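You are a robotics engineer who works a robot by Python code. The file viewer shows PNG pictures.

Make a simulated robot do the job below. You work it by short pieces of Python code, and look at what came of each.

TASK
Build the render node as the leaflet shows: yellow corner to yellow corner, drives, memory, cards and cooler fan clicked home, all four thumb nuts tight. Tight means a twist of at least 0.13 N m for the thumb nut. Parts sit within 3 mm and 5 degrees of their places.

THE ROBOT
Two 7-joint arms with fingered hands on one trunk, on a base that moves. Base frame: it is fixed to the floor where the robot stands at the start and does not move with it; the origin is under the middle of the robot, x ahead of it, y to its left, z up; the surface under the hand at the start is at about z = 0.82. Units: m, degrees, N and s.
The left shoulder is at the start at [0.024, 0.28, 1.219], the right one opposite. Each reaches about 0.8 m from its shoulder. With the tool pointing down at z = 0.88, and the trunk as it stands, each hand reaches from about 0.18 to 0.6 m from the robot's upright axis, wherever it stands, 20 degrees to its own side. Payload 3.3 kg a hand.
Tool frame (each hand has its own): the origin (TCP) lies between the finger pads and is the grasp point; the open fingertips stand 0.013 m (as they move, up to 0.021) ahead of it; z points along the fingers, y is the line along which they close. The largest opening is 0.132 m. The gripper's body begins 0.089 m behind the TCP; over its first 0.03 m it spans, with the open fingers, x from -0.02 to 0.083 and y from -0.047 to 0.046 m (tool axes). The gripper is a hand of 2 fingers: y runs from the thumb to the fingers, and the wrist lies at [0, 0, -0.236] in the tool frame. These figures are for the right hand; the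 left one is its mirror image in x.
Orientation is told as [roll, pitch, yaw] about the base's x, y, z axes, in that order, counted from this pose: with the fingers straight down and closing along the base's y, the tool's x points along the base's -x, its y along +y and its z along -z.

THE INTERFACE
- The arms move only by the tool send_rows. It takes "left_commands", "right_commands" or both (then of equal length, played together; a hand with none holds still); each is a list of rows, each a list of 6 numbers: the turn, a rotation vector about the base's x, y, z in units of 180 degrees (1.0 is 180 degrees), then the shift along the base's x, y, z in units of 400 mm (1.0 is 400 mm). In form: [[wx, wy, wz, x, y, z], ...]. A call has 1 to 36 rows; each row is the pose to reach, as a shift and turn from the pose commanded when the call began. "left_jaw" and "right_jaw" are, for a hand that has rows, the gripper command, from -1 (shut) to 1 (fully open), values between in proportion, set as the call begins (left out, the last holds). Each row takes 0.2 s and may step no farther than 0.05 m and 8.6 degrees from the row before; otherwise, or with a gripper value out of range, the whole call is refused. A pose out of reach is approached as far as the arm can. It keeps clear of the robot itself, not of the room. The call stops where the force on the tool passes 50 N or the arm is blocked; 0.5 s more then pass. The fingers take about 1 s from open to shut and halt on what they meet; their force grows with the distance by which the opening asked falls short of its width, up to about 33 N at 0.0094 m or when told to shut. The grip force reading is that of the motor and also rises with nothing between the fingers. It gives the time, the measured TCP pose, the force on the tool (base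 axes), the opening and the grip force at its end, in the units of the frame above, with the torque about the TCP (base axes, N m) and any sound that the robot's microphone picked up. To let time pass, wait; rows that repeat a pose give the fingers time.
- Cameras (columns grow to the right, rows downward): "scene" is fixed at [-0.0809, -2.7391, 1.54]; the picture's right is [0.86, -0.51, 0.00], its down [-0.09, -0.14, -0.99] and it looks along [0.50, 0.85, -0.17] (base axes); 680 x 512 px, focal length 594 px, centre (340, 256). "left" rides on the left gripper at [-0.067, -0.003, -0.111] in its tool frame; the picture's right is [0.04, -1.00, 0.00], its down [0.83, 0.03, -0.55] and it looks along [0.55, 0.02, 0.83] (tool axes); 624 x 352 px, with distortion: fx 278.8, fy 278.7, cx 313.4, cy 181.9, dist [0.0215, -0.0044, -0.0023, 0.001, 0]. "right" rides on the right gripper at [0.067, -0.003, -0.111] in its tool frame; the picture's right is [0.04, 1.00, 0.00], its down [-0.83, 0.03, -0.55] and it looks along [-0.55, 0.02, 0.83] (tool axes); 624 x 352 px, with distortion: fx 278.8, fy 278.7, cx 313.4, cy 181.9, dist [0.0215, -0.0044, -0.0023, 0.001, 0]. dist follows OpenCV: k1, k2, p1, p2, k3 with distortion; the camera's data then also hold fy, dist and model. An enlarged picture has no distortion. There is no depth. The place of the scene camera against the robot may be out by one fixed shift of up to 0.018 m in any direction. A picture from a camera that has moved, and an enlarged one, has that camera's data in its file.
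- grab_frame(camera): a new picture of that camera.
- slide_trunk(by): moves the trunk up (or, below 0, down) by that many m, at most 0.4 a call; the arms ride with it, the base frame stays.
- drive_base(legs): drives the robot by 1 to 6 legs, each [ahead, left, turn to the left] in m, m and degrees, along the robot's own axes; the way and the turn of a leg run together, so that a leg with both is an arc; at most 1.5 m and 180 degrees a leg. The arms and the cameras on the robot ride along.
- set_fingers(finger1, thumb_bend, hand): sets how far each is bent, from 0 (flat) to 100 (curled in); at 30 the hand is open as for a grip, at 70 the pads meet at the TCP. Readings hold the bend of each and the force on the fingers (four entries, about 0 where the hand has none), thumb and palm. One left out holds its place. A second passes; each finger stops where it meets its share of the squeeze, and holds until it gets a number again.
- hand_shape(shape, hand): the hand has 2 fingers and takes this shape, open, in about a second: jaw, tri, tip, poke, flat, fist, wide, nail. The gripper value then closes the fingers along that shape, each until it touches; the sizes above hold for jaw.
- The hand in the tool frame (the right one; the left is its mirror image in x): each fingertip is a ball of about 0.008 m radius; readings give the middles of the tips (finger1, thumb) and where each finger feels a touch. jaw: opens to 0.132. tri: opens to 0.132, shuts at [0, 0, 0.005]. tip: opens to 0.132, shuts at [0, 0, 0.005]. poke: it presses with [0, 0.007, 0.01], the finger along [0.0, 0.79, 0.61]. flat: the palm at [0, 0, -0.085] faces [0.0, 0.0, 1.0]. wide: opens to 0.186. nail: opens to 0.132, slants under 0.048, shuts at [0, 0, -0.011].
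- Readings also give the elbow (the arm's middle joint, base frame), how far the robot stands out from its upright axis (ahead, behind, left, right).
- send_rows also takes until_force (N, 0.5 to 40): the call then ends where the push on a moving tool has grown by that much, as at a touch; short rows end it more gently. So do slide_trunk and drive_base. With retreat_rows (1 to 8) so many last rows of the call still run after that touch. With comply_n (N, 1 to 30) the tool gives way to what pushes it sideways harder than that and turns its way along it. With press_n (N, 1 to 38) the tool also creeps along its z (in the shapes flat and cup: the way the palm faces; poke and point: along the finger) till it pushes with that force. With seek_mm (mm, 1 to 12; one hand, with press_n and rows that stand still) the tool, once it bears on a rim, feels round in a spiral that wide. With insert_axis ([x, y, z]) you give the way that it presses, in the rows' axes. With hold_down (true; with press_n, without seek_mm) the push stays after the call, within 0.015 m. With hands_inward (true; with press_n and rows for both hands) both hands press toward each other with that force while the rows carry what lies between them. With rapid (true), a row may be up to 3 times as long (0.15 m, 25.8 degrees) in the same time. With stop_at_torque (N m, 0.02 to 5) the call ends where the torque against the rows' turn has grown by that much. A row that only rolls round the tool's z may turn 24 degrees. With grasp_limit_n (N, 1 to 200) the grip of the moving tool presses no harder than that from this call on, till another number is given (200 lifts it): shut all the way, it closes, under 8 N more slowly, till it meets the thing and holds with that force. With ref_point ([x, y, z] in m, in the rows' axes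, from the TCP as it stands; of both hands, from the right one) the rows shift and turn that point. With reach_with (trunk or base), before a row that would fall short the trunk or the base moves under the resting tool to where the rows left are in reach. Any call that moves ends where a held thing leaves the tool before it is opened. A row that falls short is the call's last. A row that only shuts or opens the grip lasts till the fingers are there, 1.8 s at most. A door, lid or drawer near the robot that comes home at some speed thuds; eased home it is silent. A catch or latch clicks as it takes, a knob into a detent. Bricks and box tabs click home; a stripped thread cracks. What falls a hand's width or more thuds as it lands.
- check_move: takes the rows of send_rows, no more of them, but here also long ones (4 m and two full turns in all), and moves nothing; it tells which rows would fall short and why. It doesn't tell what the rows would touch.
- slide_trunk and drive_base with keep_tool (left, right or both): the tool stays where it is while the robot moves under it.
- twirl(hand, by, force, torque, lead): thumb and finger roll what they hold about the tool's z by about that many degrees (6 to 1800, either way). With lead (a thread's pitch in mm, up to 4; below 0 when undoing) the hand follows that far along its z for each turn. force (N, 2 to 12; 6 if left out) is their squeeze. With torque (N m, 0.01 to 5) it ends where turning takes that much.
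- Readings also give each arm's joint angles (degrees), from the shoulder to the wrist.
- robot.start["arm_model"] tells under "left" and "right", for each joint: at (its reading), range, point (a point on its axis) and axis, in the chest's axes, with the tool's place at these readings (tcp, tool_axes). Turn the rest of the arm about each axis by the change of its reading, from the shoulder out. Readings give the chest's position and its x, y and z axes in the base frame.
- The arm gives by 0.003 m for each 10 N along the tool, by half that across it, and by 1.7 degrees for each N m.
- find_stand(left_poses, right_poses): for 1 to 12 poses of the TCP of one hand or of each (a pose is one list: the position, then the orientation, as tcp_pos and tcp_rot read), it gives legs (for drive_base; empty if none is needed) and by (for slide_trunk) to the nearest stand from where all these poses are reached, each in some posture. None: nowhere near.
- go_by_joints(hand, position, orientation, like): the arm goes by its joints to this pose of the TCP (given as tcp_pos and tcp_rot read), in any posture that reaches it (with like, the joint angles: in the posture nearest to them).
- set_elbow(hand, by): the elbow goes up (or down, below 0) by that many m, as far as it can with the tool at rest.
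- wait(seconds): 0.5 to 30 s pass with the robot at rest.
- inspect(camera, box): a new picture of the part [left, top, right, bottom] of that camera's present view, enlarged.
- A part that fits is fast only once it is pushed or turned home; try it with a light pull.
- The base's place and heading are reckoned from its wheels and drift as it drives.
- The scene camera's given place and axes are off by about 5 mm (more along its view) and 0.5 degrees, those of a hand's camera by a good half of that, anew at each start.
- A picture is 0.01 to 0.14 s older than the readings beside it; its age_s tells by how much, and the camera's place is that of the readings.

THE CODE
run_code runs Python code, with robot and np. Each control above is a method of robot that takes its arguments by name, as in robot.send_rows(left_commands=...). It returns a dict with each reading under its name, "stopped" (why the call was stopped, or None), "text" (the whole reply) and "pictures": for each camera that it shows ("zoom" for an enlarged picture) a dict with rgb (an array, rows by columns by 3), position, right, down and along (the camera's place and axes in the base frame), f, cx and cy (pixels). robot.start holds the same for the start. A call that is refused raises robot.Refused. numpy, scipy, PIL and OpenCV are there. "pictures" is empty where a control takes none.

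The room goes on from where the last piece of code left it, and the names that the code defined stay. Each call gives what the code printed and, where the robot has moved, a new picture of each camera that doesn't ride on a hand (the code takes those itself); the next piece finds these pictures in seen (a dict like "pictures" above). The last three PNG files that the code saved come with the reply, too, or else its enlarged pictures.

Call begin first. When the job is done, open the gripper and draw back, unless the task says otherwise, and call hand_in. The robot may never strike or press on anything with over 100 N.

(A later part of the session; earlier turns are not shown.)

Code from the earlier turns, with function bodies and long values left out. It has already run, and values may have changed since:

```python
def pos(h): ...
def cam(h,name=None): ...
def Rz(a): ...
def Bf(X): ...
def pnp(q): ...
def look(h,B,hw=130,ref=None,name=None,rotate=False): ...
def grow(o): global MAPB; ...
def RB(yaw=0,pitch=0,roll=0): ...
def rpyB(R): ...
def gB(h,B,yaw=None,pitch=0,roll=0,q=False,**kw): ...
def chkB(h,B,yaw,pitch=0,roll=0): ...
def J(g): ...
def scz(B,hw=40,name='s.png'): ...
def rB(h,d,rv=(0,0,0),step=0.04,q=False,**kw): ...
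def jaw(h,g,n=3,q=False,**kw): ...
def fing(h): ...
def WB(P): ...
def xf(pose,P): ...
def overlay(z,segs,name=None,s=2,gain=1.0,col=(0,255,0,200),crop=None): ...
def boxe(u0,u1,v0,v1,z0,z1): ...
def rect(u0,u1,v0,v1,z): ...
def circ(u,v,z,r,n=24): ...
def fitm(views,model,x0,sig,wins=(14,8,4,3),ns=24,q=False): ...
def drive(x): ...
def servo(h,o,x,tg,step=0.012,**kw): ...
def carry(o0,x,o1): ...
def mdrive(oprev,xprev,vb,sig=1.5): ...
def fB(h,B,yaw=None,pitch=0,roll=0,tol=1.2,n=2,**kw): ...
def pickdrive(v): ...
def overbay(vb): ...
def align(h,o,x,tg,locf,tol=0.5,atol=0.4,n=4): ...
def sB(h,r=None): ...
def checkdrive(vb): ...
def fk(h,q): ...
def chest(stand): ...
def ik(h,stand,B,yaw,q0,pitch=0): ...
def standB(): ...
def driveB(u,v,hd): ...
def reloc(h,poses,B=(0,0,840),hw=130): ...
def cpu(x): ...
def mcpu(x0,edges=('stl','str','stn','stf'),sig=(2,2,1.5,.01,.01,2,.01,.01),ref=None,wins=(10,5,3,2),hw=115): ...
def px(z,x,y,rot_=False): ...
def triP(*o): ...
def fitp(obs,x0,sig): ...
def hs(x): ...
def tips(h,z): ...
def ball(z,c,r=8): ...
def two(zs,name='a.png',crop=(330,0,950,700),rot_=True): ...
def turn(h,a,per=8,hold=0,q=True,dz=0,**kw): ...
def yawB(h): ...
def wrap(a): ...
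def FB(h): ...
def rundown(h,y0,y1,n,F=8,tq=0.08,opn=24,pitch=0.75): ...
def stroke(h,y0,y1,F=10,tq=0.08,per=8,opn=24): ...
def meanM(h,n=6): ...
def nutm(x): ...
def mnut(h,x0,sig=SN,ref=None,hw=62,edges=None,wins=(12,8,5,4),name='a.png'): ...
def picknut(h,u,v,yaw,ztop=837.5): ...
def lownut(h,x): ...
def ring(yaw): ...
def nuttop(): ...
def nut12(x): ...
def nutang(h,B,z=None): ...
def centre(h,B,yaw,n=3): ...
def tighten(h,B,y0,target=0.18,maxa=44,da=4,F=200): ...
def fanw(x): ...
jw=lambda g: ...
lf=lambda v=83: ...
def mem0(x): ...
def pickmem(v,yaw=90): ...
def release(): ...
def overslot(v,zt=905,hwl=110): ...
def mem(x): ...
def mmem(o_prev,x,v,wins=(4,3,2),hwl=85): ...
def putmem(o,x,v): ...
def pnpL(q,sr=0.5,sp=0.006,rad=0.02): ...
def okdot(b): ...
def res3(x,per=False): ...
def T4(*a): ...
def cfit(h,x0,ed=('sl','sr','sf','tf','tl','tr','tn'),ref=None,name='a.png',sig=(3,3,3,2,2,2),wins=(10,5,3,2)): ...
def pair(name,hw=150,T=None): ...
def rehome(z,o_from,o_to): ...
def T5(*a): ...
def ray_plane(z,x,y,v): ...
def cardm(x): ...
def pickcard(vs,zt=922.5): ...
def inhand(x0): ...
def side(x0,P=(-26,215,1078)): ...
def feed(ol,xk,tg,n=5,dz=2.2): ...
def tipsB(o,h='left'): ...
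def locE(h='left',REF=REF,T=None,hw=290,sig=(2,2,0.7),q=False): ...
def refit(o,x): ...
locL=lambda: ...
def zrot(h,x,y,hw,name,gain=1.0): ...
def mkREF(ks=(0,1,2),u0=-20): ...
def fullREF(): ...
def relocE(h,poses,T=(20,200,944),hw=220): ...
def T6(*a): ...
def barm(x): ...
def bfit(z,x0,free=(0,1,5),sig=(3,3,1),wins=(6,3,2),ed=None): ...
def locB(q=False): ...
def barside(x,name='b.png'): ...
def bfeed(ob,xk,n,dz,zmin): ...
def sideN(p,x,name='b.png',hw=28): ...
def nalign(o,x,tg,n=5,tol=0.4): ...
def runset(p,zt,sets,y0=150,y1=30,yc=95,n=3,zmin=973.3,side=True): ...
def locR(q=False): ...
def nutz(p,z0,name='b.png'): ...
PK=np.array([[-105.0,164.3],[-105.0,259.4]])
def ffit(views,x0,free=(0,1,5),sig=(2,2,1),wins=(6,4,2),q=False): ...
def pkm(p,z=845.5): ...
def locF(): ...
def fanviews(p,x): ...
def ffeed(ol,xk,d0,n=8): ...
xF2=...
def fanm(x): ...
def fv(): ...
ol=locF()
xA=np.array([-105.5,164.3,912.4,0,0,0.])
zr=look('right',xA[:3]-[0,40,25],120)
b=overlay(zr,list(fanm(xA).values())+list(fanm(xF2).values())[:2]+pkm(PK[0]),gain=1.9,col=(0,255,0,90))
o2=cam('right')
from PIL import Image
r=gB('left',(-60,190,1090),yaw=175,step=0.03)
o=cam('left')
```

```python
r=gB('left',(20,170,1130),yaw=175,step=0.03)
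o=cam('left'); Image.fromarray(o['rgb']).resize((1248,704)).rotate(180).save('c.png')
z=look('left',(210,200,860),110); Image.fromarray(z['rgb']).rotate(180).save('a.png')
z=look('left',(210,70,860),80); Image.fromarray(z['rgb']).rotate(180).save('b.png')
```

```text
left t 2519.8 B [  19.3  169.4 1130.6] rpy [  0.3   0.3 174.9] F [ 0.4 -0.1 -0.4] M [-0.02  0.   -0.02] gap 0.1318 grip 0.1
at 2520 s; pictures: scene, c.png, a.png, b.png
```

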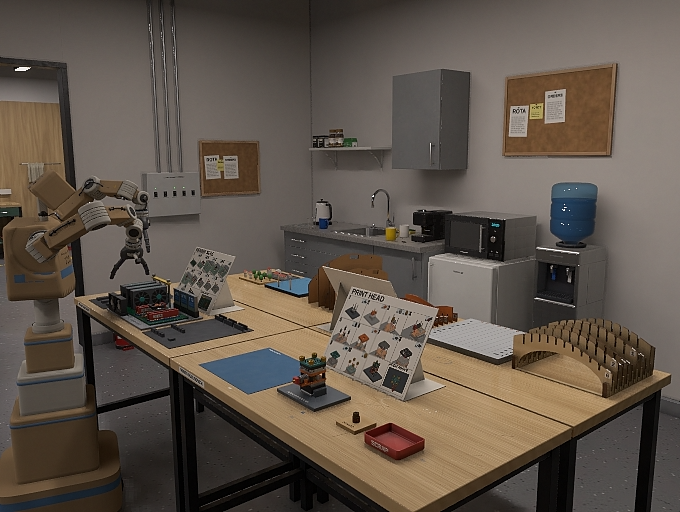

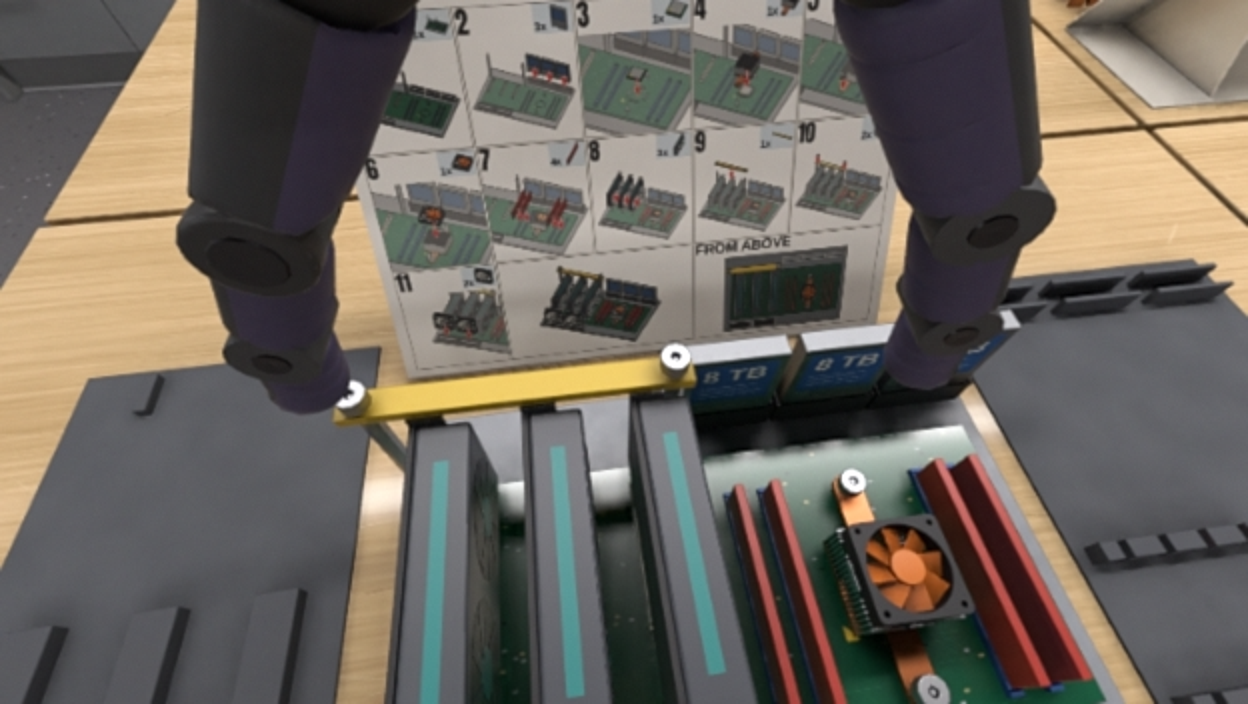

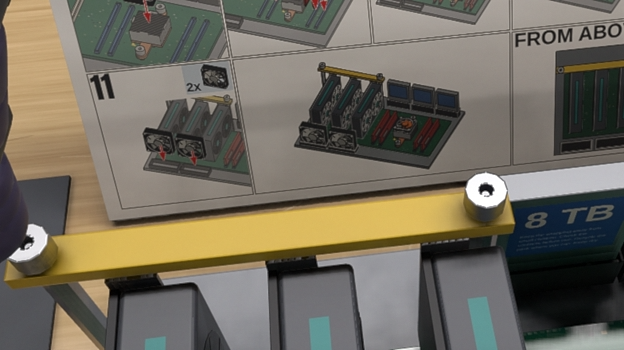

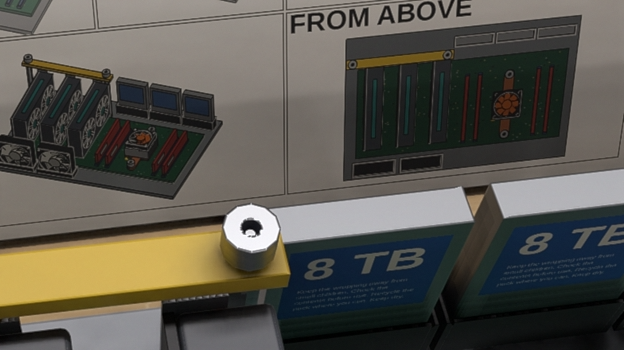

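```python
r=gB('left',(-150,260,1120),yaw=175,step=0.03)
r=rB('right',(-30,-20,50),step=0.025)
o=cam('left'); Image.fromarray(o['rgb']).resize((1248,704)).rotate(180).save('a.png')
z=look('left',(-105,212,880),110); Image.fromarray(np.clip(z['rgb']*1.7,0,255).astype('uint8')).resize((1248,700)).rotate(180).save('b.png')
r=robot.wait(seconds=2); print(r['text'][:900])
z=scz((0,110,890),45,'c.png')
```

```text
left t 2521.8 B [-152.1  261.1 1120. ] rpy [  0.2  -0.  175. ] F [-0.5  0.4  0.6] M [ 0.01  0.01 -0.02] gap 0.1318 grip 0.0 
right t 2522.9 B [-165.7  -84.8 1108.3] rpy [ -0.2 -27.8  86. ] F [ 0.2  0.1 -0.2] M [-0.02  0.    0.01] gap 0.132 grip 0.0 
t: 2524.9
left_tcp_pos: [0.3709, 0.1897, 1.12]
left_tcp_rot: [0.0, -0.2, -177.6]
left_contact_force: [0.5, 0.2, 0.1]
left_mean force: [0.01, 0.01, 0.0]
left_moment: [-0.02, -0.01, 0.03]
left_finger_gap: 0.1318
left_grasp_force: 0.0
left_shape: jaw
left_bend: [30.0, 30.0]
left_finger forces: [0.0, 0.0, 0.0, 0.1, 0.0, 0.0]
left_fingertips: [[-0.0004, 0.0741, 0.0051], [-0.0002, -0.0745, 0.0047]]
left_joint angles: [145.7, 22.6, -96.4, 128.9, -65.2, 47.7, 125.2]
left_elbow: [0.3559, 0.4158, 1.4404]
right_tcp_pos: [0.4032, -0.1545, 1.1078]
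right_tcp_rot: [-0.1, -27.8, 93.6]
right_contact_force: [-0.1, -0.3, 0.2]
right_mean force: [-0.11, -0.04, -0.19]
right_moment: [-0.02, 0.02, -0.02]
right_finger_gap: 0.132
right_grasp_force: 0.0
right_shape: jaw
right_bend: [30.0, 30.0]
right_finger forces: [0.0, 0.0, 0.1, 0.1, 0.1, 0.0]
right_fingertips: [[0.0004, 0.0736, 0.0052], [-0.0001, -0.0754, 0.005
at 2525 s; pictures: scene, a.png, b.png, c.png
```

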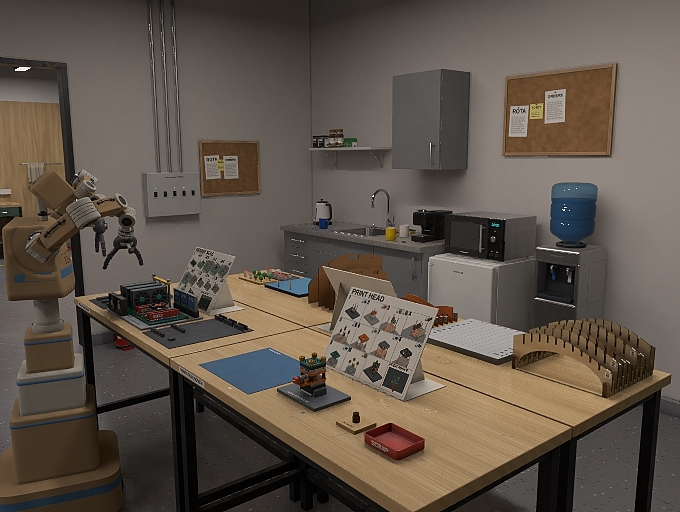

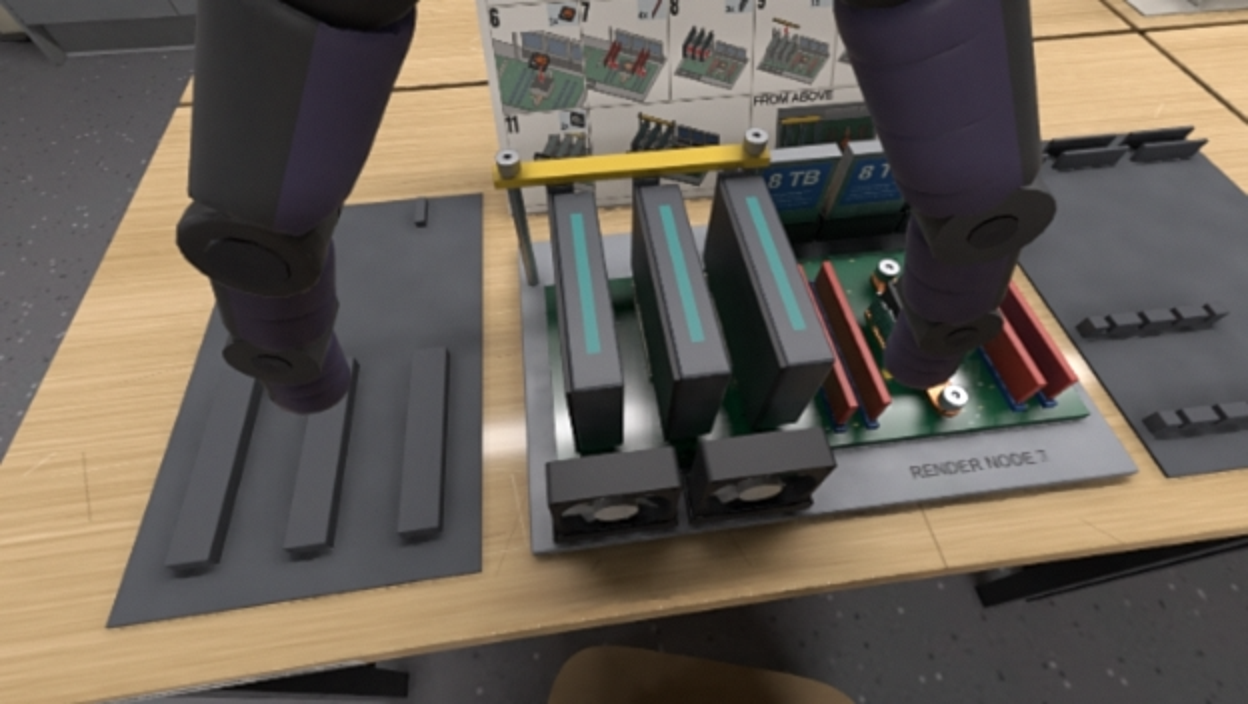

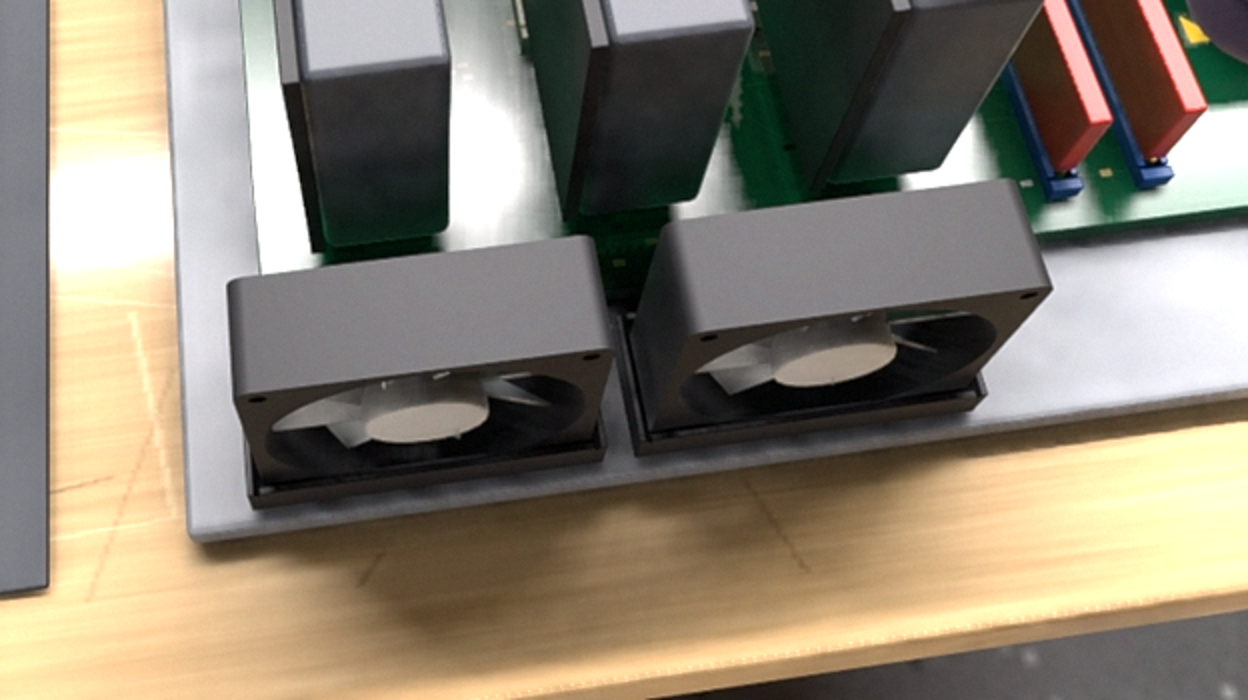

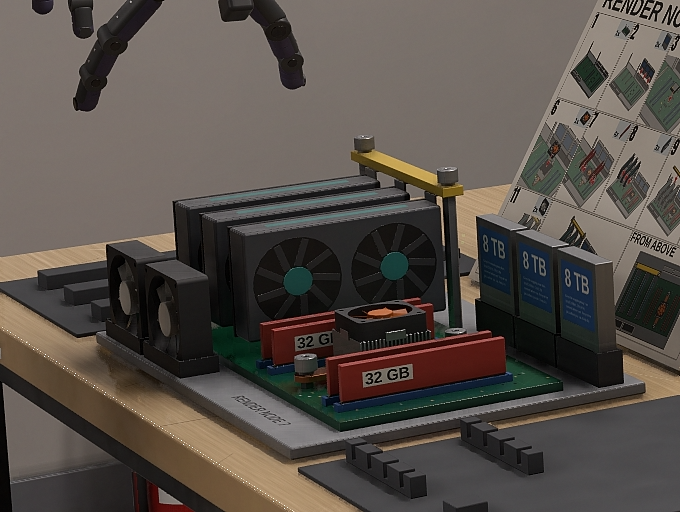

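Request:
hand_in()

```text
Handed in.
```

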